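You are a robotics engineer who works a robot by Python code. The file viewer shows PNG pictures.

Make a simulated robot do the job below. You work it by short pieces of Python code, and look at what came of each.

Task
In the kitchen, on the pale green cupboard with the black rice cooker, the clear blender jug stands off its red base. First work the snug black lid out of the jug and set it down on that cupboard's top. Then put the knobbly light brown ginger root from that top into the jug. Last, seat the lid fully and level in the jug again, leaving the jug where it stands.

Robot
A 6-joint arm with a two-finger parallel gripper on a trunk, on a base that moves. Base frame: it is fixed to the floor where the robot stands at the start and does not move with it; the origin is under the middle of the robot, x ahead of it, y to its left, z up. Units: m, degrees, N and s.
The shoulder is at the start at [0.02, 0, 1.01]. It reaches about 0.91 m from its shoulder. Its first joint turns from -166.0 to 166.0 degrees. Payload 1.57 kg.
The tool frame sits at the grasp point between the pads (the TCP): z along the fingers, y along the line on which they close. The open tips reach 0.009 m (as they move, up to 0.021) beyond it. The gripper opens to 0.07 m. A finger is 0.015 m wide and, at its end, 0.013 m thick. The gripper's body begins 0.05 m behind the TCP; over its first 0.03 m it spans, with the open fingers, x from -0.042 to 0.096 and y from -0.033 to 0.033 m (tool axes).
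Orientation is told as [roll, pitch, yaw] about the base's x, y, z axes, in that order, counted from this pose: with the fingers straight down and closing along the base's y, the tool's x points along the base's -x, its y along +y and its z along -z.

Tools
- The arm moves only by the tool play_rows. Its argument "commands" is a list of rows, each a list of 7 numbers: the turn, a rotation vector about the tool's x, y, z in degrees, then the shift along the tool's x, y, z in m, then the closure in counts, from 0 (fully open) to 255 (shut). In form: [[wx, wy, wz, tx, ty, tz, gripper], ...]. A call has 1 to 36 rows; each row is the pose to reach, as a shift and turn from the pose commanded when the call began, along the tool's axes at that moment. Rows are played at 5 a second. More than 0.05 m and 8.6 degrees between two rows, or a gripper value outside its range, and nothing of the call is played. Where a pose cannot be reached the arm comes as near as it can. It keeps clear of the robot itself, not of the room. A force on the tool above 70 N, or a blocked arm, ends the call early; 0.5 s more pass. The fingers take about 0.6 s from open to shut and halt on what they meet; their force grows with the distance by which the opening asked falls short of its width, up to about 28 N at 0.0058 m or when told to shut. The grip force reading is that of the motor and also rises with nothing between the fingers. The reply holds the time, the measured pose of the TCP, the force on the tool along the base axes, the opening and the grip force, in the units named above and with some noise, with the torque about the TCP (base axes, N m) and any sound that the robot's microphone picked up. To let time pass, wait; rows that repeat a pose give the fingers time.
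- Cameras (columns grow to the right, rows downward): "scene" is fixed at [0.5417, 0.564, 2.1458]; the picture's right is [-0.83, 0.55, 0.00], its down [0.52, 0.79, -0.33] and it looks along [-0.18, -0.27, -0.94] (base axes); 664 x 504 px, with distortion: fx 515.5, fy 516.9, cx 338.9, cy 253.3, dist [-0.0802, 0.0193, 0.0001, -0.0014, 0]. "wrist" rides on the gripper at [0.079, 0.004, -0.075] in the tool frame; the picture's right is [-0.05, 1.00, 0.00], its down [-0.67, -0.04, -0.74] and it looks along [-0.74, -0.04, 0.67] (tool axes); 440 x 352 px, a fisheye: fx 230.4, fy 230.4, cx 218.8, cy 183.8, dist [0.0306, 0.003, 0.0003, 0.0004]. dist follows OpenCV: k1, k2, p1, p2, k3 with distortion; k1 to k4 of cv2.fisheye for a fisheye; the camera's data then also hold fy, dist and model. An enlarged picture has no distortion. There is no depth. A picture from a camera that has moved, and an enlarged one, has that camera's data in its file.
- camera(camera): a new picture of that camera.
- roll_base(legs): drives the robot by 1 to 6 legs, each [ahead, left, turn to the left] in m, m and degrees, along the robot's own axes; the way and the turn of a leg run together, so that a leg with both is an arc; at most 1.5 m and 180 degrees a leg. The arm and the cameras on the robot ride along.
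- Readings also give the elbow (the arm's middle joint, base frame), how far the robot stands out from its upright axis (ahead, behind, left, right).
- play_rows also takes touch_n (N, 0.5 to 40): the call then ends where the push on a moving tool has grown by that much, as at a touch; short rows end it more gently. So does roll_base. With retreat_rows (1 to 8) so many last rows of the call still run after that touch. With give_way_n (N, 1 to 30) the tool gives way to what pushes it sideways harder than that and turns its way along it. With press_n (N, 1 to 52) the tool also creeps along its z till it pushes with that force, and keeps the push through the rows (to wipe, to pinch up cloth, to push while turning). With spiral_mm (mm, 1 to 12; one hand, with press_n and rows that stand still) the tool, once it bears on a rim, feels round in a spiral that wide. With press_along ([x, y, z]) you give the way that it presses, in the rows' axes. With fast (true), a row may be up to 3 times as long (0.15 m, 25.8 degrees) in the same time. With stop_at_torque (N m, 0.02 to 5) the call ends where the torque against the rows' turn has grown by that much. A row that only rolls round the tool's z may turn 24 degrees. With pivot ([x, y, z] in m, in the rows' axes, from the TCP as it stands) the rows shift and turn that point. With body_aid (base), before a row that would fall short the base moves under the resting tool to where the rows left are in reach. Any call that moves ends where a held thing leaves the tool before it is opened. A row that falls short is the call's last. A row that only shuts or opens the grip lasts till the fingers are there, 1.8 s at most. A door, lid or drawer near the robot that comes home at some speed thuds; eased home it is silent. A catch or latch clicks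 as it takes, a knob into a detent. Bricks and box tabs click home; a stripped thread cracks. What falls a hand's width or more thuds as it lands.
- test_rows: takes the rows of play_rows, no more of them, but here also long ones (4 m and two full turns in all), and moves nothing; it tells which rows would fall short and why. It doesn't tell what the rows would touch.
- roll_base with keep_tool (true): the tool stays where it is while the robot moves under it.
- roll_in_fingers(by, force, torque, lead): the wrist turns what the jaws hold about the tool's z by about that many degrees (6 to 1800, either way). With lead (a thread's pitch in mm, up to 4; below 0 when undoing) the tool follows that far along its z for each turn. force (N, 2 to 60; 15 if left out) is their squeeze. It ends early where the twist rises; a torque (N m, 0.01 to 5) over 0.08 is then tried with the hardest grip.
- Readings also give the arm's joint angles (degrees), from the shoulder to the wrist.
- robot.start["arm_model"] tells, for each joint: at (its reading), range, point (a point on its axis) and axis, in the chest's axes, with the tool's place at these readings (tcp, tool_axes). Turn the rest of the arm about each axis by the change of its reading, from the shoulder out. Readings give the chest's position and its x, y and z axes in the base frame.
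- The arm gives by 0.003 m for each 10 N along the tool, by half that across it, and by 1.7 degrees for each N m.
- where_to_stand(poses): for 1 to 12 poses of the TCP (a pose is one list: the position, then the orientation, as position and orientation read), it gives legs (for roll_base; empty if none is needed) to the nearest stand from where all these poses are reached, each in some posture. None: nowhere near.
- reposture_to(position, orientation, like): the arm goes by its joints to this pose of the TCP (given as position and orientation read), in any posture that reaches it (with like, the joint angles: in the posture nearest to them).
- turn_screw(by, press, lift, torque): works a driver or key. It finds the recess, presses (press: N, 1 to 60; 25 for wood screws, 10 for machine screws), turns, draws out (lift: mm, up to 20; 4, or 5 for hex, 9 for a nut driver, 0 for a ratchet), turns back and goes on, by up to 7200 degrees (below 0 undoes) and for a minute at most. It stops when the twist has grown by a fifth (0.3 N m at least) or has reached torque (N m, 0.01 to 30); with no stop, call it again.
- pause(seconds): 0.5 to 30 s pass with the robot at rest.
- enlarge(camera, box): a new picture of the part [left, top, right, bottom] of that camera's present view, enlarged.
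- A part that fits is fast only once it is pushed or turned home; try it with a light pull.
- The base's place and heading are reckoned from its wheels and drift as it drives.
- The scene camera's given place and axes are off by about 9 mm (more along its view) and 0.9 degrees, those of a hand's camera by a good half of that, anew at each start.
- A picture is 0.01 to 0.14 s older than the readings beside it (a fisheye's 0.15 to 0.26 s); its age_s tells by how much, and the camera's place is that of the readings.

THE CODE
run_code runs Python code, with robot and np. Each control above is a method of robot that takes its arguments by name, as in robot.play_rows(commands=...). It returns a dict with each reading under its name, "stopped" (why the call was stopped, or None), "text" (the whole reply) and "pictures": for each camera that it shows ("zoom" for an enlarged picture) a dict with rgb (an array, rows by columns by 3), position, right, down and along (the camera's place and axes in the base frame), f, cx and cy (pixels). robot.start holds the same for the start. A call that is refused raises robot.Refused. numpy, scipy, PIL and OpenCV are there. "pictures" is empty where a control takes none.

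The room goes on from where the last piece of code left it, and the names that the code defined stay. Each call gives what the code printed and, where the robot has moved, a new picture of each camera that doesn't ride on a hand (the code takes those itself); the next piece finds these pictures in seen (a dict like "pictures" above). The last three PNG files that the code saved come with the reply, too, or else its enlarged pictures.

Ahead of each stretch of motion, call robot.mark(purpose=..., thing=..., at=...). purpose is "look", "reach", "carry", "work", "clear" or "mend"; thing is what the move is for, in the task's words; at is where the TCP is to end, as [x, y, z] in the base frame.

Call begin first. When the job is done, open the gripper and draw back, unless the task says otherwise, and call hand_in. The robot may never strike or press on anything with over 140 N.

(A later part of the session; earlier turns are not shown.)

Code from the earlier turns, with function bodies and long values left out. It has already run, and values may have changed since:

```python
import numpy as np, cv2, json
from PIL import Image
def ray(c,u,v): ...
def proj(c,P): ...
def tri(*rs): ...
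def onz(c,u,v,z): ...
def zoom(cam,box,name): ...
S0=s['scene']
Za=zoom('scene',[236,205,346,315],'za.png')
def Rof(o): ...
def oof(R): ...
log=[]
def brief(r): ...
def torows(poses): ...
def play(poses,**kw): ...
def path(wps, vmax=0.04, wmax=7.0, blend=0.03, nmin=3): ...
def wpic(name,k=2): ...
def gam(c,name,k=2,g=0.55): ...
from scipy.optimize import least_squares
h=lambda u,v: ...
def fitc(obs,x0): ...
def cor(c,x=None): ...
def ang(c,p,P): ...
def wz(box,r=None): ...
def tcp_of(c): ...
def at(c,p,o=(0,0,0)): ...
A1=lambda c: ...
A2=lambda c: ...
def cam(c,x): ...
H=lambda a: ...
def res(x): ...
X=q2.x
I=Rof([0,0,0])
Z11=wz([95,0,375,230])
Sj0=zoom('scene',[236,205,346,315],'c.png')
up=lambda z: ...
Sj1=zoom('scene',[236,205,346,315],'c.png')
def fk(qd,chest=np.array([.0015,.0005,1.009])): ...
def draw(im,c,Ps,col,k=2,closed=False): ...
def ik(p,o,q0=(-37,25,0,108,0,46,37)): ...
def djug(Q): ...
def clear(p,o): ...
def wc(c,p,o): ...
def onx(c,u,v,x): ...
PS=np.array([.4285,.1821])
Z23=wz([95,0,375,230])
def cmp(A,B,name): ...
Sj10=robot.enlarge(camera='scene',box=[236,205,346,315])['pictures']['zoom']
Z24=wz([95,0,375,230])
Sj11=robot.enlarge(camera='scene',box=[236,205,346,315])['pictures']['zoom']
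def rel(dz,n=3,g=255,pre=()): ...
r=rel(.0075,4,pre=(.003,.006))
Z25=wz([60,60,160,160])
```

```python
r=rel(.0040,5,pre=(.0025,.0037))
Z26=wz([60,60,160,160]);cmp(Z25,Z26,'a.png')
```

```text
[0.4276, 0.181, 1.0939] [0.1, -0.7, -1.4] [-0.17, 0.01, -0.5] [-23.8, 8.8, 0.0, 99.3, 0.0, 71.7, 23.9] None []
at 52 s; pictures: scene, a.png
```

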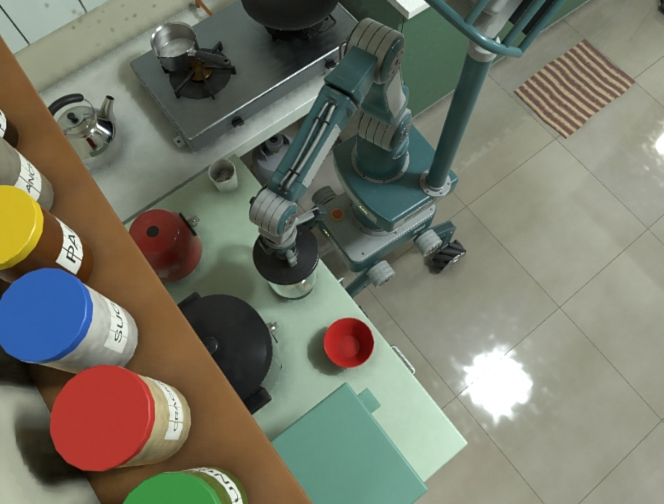

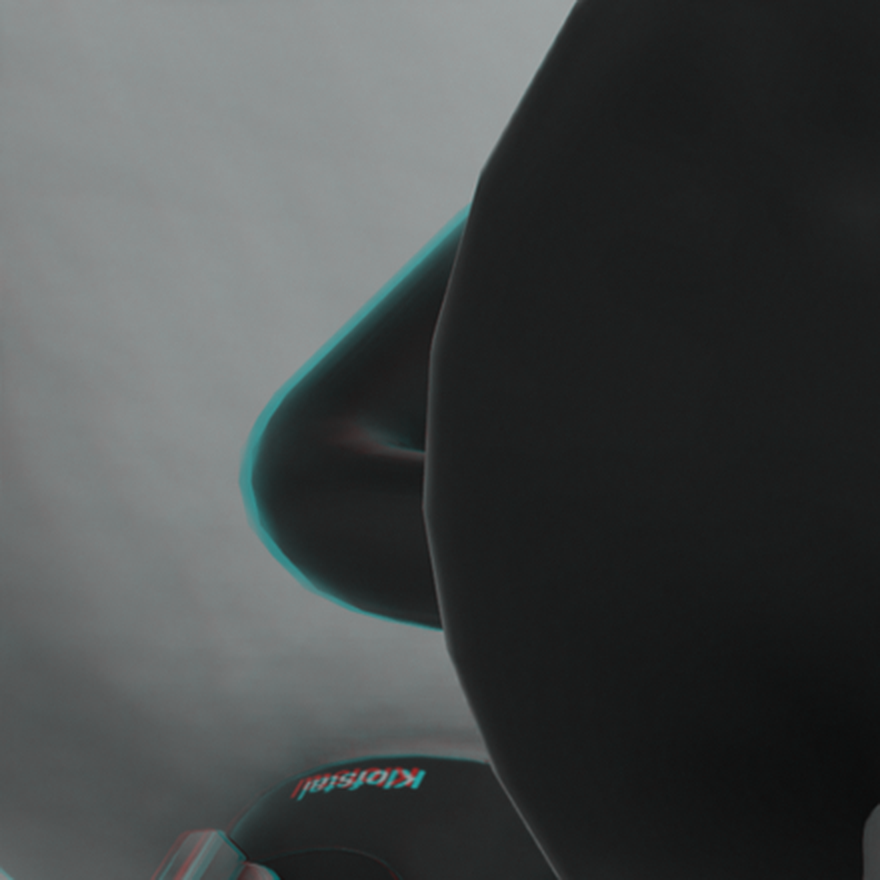

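```python
Sj12=robot.enlarge(camera='scene',box=[236,205,346,315])['pictures']['zoom']
from scipy.ndimage import map_coordinates, gaussian_filter
def edgefit(c):
    g=gaussian_filter(c['rgb'][...,1].astype(float),.6);out=[]
    angs=np.radians(np.r_[np.arange(12,212,4)])
    for t in angs:
        rr=np.arange(135,165,.1);v=map_coordinates(g,[219+rr*np.sin(t),311+rr*np.cos(t)],order=1)
        dv=np.gradient(v);i=np.argmax(dv);w_=np.maximum(dv[max(i-15,0):i+16],0)**2
        out.append((w_*rr[max(i-15,0):i+16]).sum()/w_.sum())
    return angs,np.array(out)
an,e0=edgefit(Za)
for nme,c in dict(grip=Sj0,up5=Sj1,touch=Sj10,press=Sj11,pull=Sj12).items():
    _,e=edgefit(c);f=least_squares(lambda x:x[0]*np.cos(an)+x[1]*np.sin(an)+x[2]-(e-e0),[0,0,0],loss='cauchy',f_scale=.1)
    cc=cam(Za,X);print(nme,f.x,np.median(np.abs(f.fun)),'mm',1000*(onz(cc,311+f.x[0],219+f.x[1],1.069)-onz(cc,311,219,1.069)))
cmp(Za,Sj0,'a.png');cmp(Za,Sj12,'b.png')
print([ (i,k,l[k]) for i,l in enumerate(log) for k in l if k not in log[0] and k!='mean force'])
```

```text
grip [-0.7969  0.3698 -0.0084] 0.05674952568842123 mm [ 0.4184 -0.0565  0.    ]
up5 [-0.6633 -1.589   0.4592] 0.08700947619235827 mm [-0.1702 -0.8675  0.    ]
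touch [0.0979 2.4699 0.0003] 0.11062325458737243 mm [0.6359 1.0942 0.    ]
press [-0.1261  2.0756 -0.0015] 0.09635267271826553 mm [0.6174 0.863  0.    ]
pull [-1.16    0.3159  0.0045] 0.07434668172741199 mm [ 0.5483 -0.1785  0.    ]
[(6, 'stopped in row 8', "the force on the tool changed by as much as was asked; the commanded pose now lies on the row's line, as far along as the tool got"), (9, 'stopped in row 13', "the force on the tool changed by as much as was asked; the commanded pose now lies on the row's line, as far along as the tool got"), (17, 'stopped in row 11', "the force on the tool changed by as much as was asked; the commanded pose now lies on the row's line, as far along as the tool got")]
at 52 s; pictures: a.png, b.png
```

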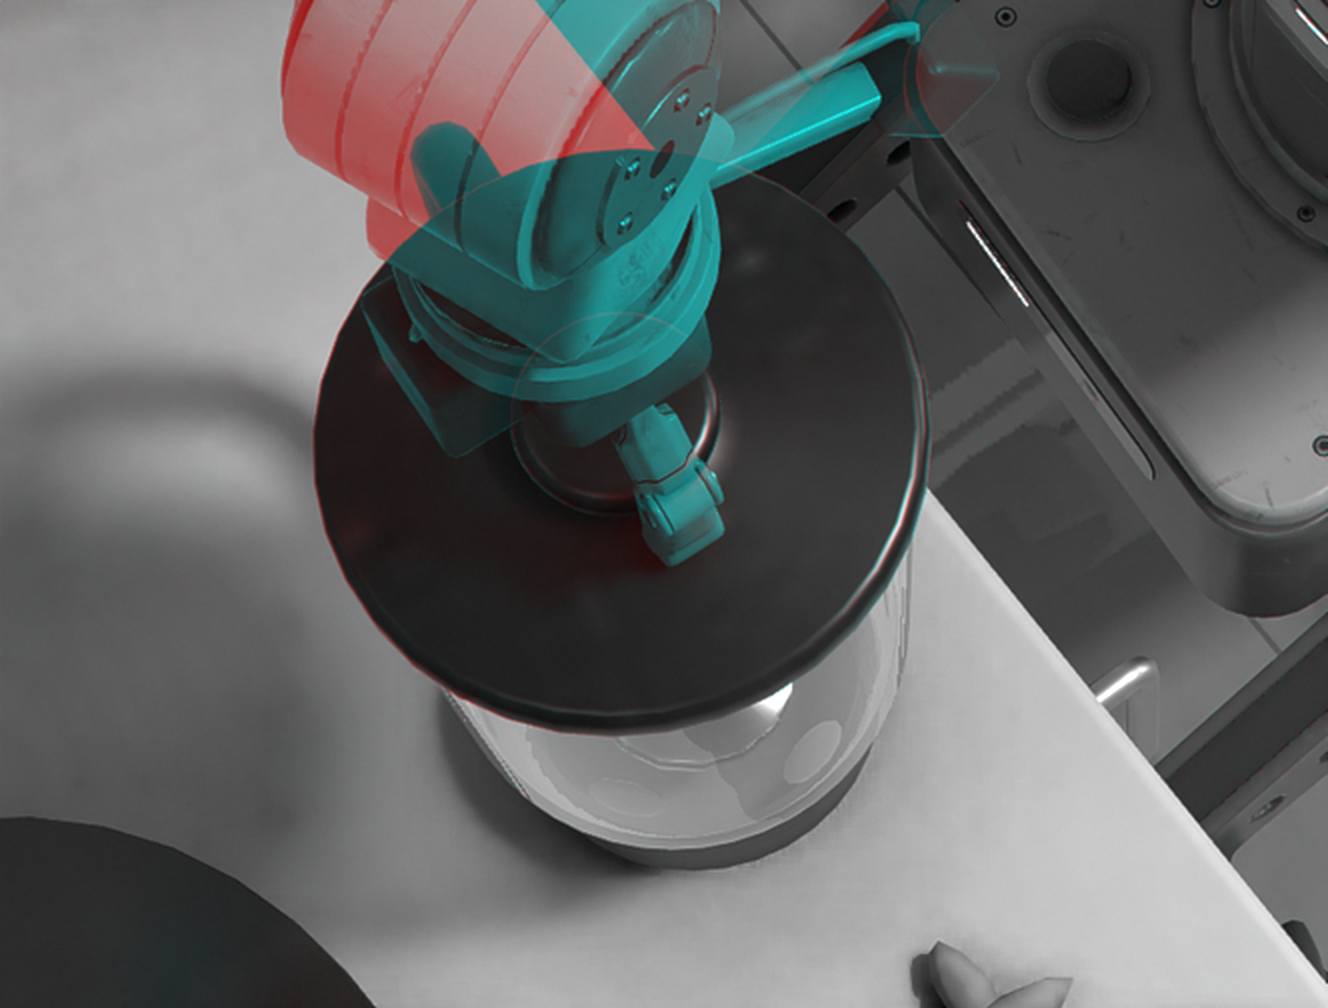

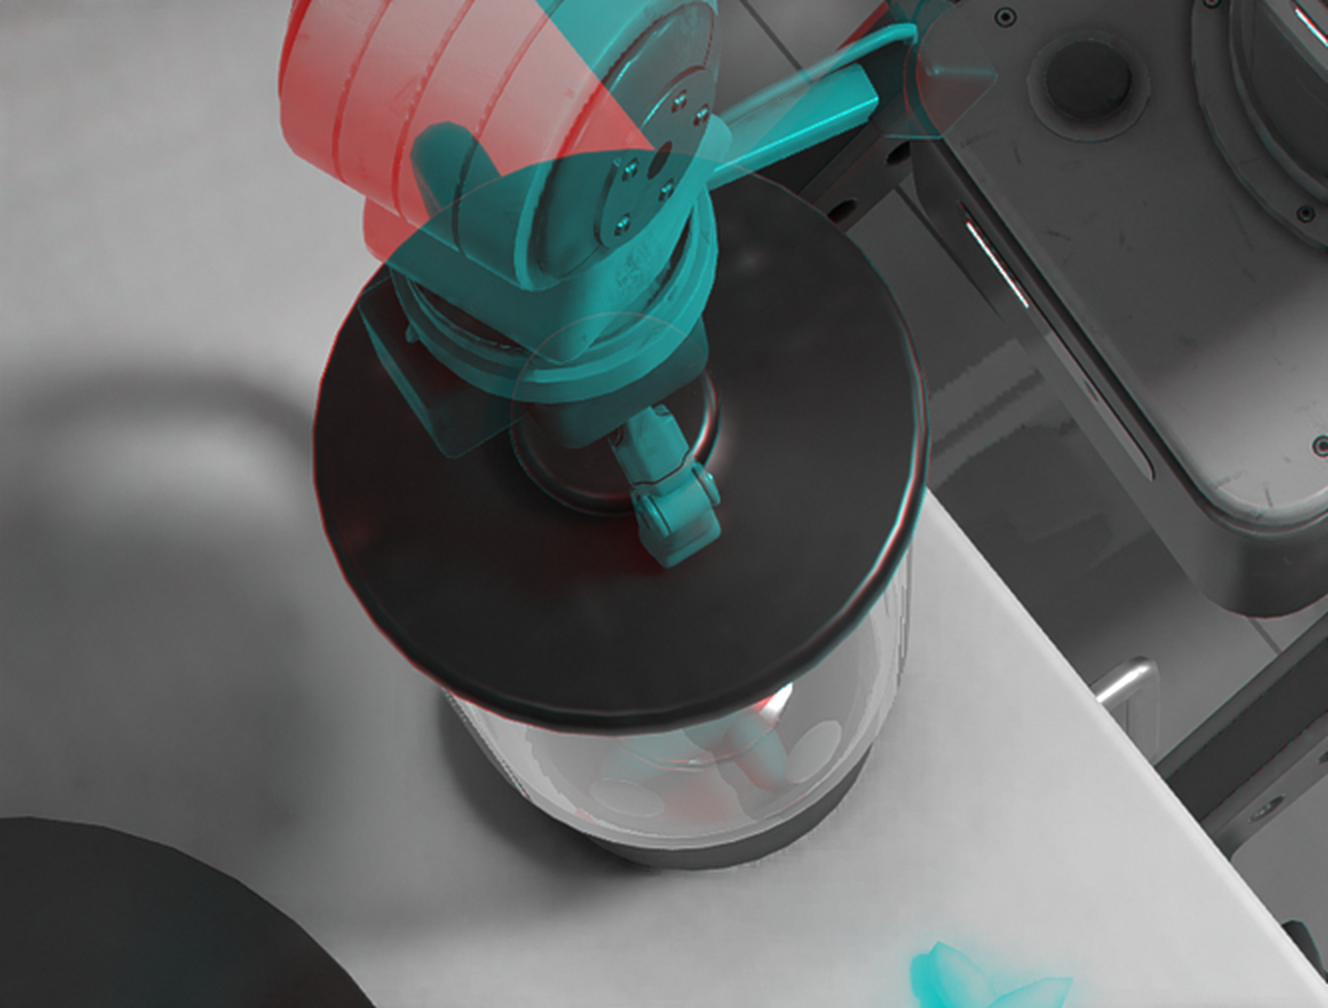

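```python
r=rel(.0011,4)
def lidshift():
    c=robot.enlarge(camera='scene',box=[236,205,346,315])['pictures']['zoom']
    _,e=edgefit(c);f=least_squares(lambda x:x[0]*np.cos(an)+x[1]*np.sin(an)+x[2]-(e-e0),[0,0,0],loss='cauchy',f_scale=.1)
    print(f.x,'mm',1000*(onz(cc,311+f.x[0],219+f.x[1],1.069)-onz(cc,311,219,1.069)));return c
_=lidshift()
Z27=wz([60,60,160,160]);cmp(Z26,Z27,'a.png')
```

```text
[0.4301, 0.1812, 1.0954] [0.8, -0.5, -1.5] [-0.13, 0.11, -1.2] [-23.8, 8.9, 0.0, 99.1, 0.0, 71.9, 23.9] None []
[-1.9258  0.7131  0.1636] mm [ 0.9618 -0.2147  0.    ]
at 53 s; pictures: scene, a.png
```

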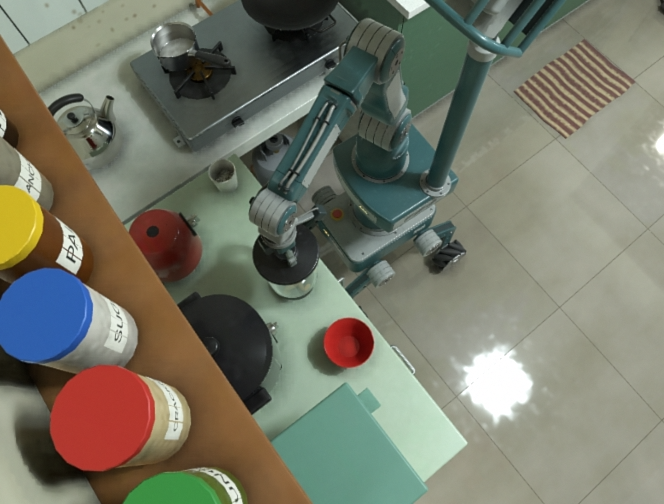

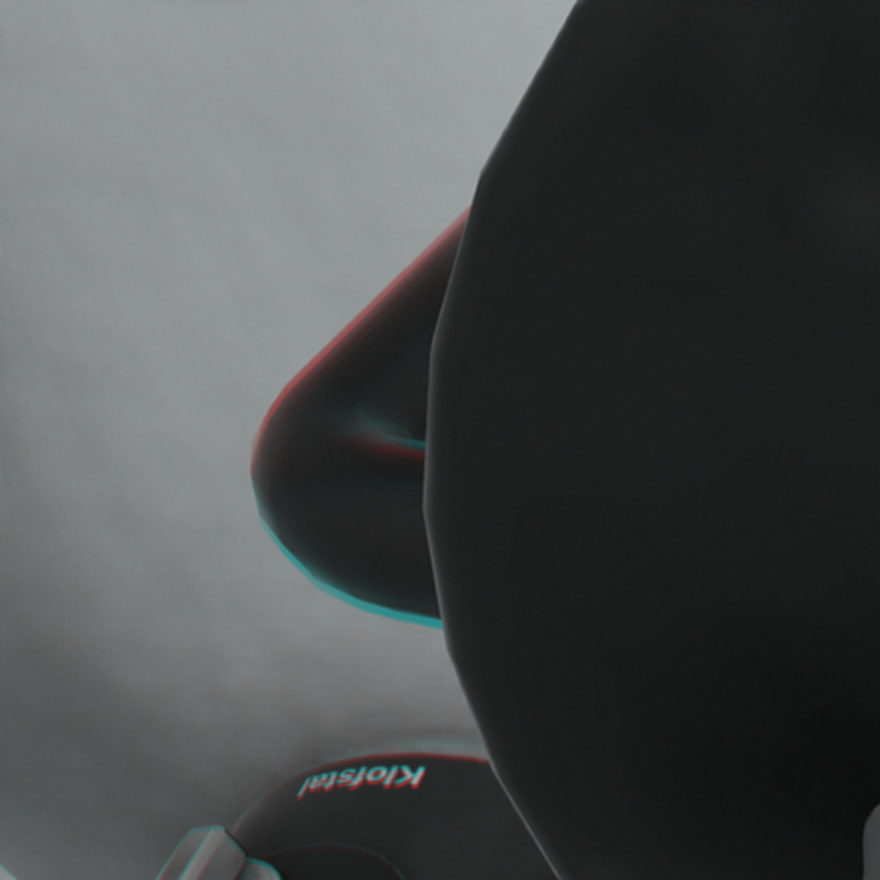

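```python
robot.mark(purpose='work',thing='black lid',at=[0.4278,0.1816,1.093])
dx,dy=.0007,-.0002
rows=[[0,0,0,dx*k,dy*k,-z,255] for z,k in((.005,.5),(.013,1),(.016,1),(.012,1),(.006,1),(.002,1),(-.0005,1))]
r=robot.play_rows(commands=rows);log.append(r);brief(r);_=lidshift()
r=robot.play_rows(commands=[[0,0,0,0,0,0,255]]*7,press_n=42);log.append(r)
print(r['text']);c=lidshift();cmp(Za,c,'b.png')
```

```text
{'t': 54.6, 'stopped': None, 'position': [0.429, 0.1816, 1.0945], 'orientation': [0.0, -0.1, 0.0], 'wrist_force': [0.1, 0.5, -0.7], 'torque': [0.0, 0.02, 0.01], 'finger_gap': 0.0517, 'finger_force': 28.0}
[-1.1575 -0.9332 -0.0197] mm [ 0.2059 -0.718   0.    ]
t: 56.2
position: [0.4288, 0.1817, 1.0942]
orientation: [0.0, -0.6, 0.0]
wrist_force: [-1.2, -0.7, 42.9]
mean force: [-0.95, -0.89, 29.71]
torque: [-0.19, 0.21, -0.04]
finger_gap: 0.0517
finger_force: 27.3
joint angles: [-23.9, 8.9, 0.0, 99.5, -0.2, 71.1, 24.0]
elbow: [0.1038, 0.0398, 1.3626]
joints allow a turn about the tool's z of: [140.0, -190.0]
robot x, y, heading: [-0.0002, 0.0, 0.1]
stands out: [0.478, 0.326, 0.285, 0.285]
chest position: [-0.0006, 0.0005, 1.0093]
chest axes: [[1.0, 0.0, 0.0007], [0.0, 1.0, -0.0003], [-0.0007, 0.0003, 1.0]]
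[-0.8827 -0.6342 -0.0459] mm [ 0.1782 -0.514   0.    ]
at 56 s; pictures: scene, b.png
```

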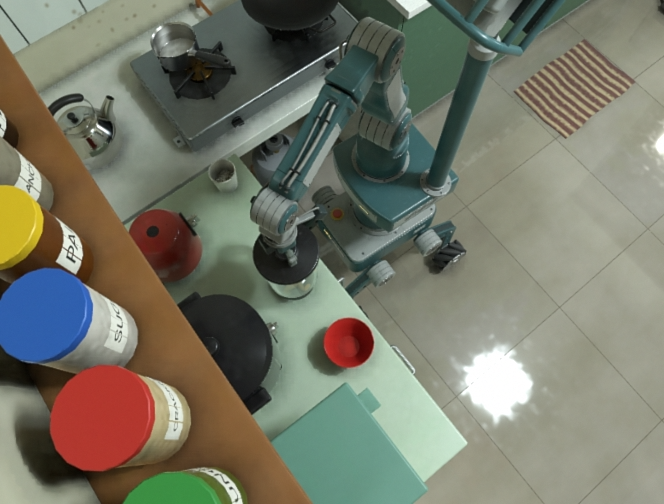

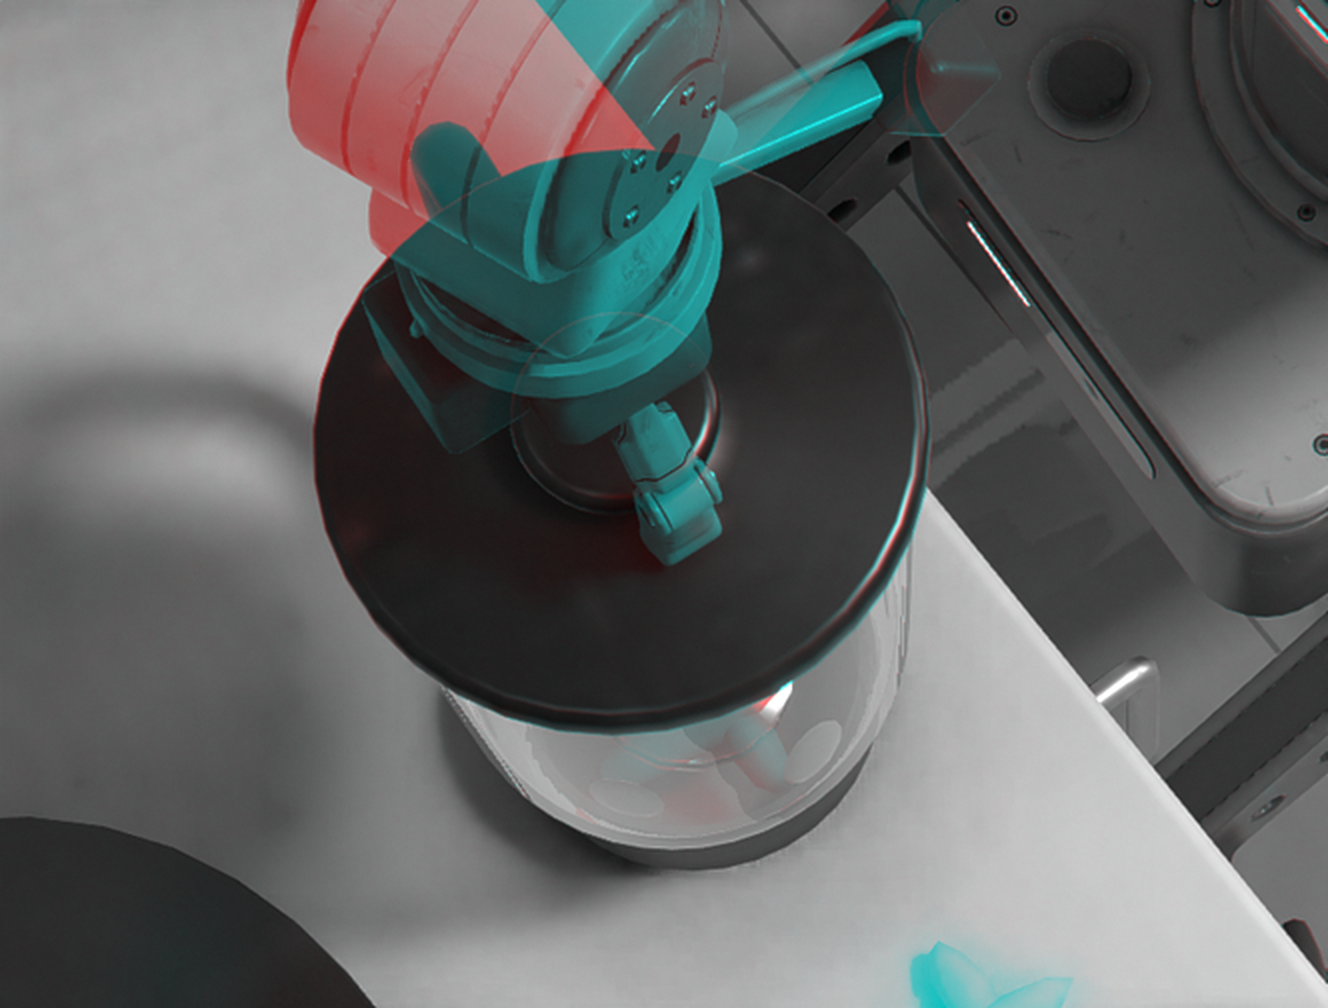

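```python
robot.mark(purpose='clear',thing='black lid',at=[0.39,0.14,1.22])
rows=[[0,0,0,0,0,-z,g] for z,g in((.006,255),(.012,255),(.0155,255),(.0165,0),(.0175,0),(.021,0),(.032,0),(.05,0))]
rows+=[[0,0,0,x,y,-z,0] for x,y,z in((.005,-.005,.075),(.016,-.016,.103),(.028,-.029,.126),(.036,-.038,.14),(.038,-.041,.144))]
r=robot.play_rows(commands=rows);log.append(r);print(r['text'])
c=lidshift();cmp(Za,c,'b.png')
W9=wpic('w.png')
Sf=robot.camera(camera='scene')['pictures']['scene'];cmp(S0,Sf,'d.png')
```

```text
t: 59.2
position: [0.3888, 0.1393, 1.2176]
orientation: [-0.1, -0.4, 0.1]
wrist_force: [0.0, 0.0, -0.9]
torque: [-0.01, 0.0, 0.02]
finger_gap: 0.0703
finger_force: 0.1
joint angles: [-20.7, -0.6, 0.0, 90.6, -0.1, 89.6, 20.7]
elbow: [0.0518, 0.012, 1.3751]
joints allow a turn about the tool's z of: [150.0, -190.0]
robot x, y, heading: [-0.0002, 0.0, 0.1]
stands out: [0.438, 0.326, 0.285, 0.285]
chest position: [0.0004, 0.0002, 1.0084]
chest axes: [[1.0, 0.0, -0.0008], [0.0, 1.0, -0.0011], [0.0008, 0.0011, 1.0]]
[-0.9618 -0.8284 -0.0198] mm [ 0.1566 -0.6196  0.    ]
at 59 s; pictures: scene, b.png, w.png, d.png
```

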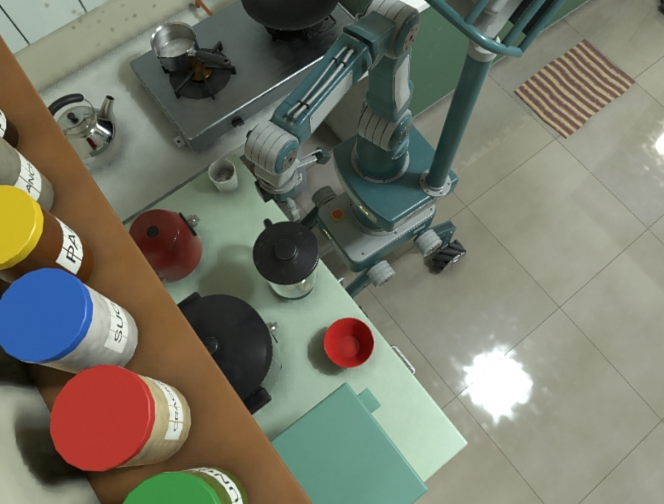

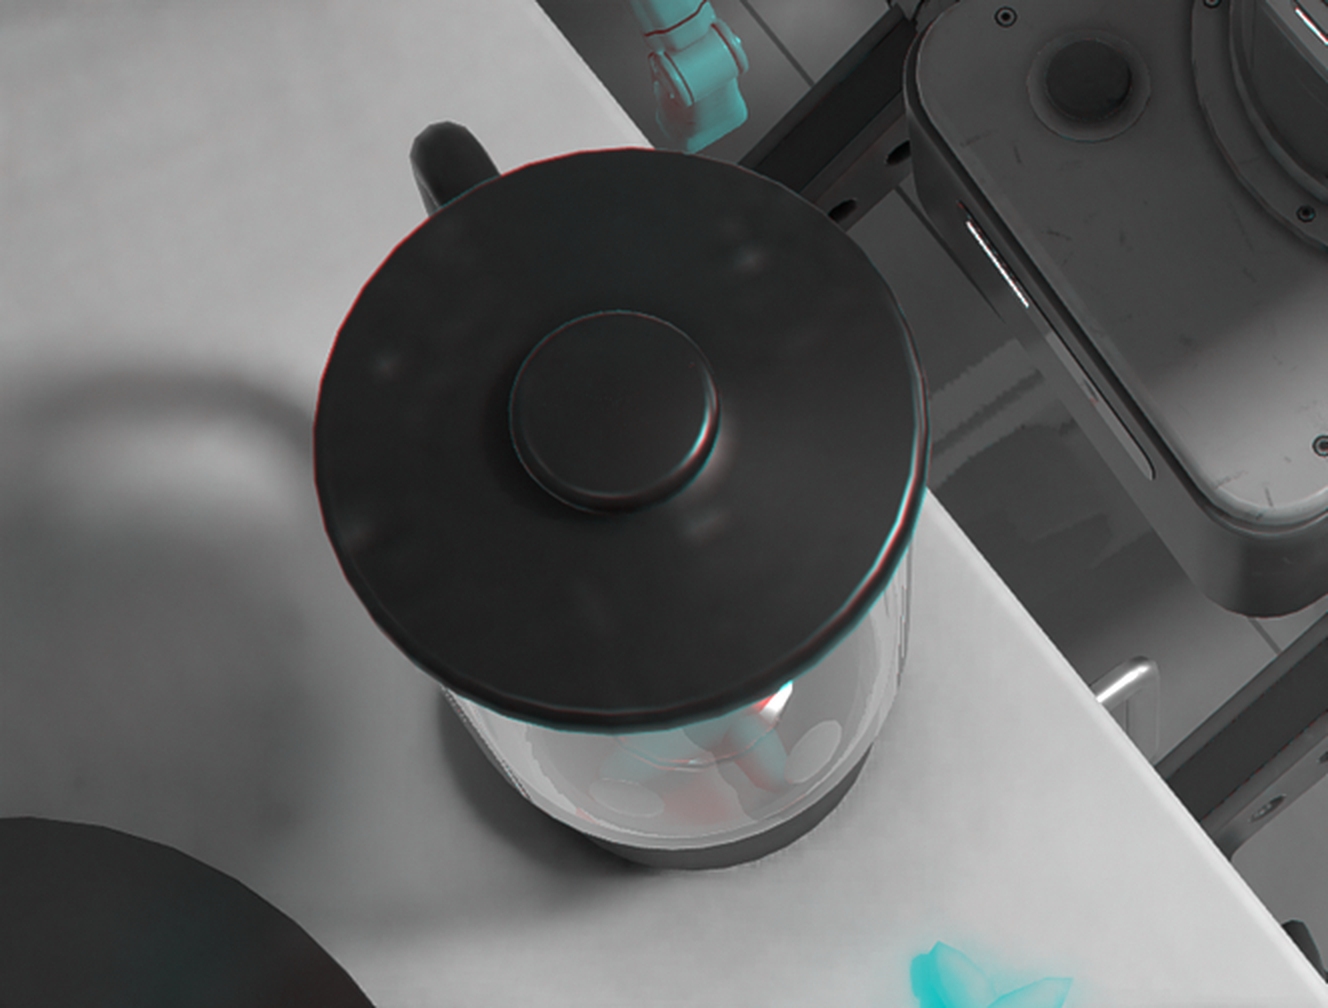

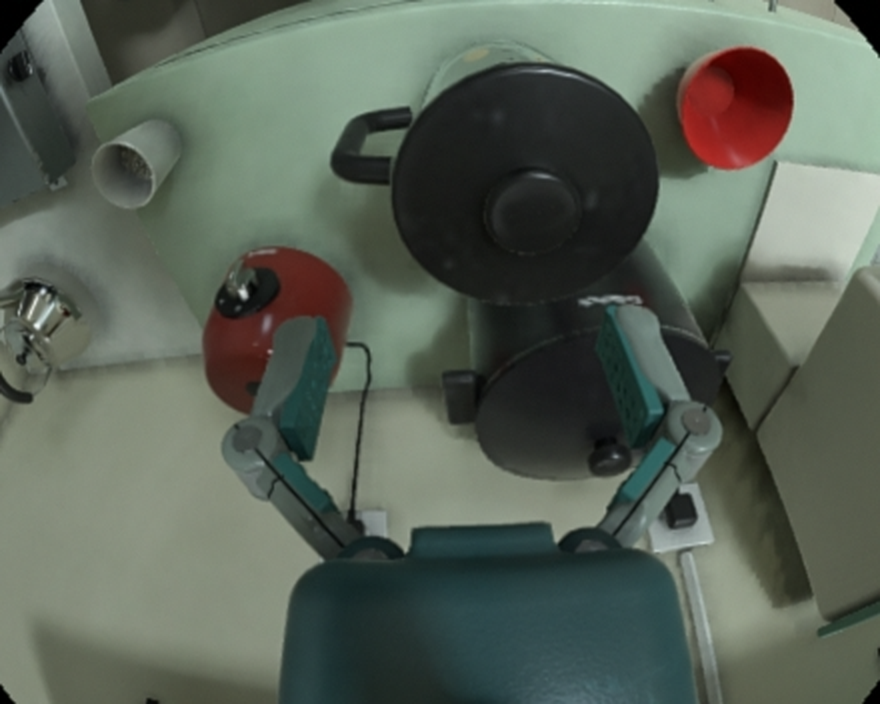

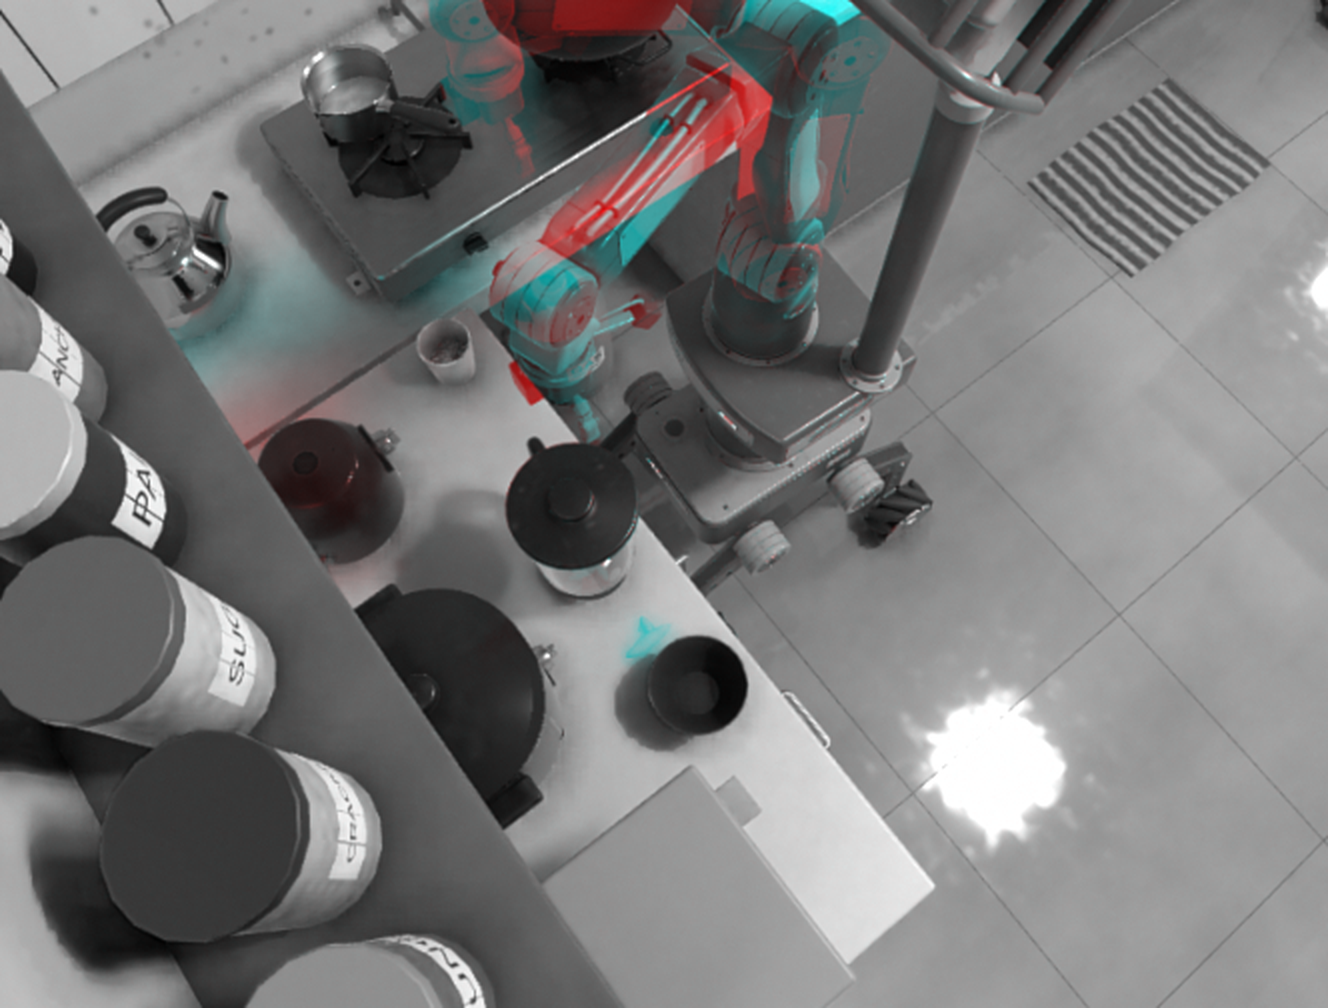

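Request:
hand_in()

```text
Handed in.
```

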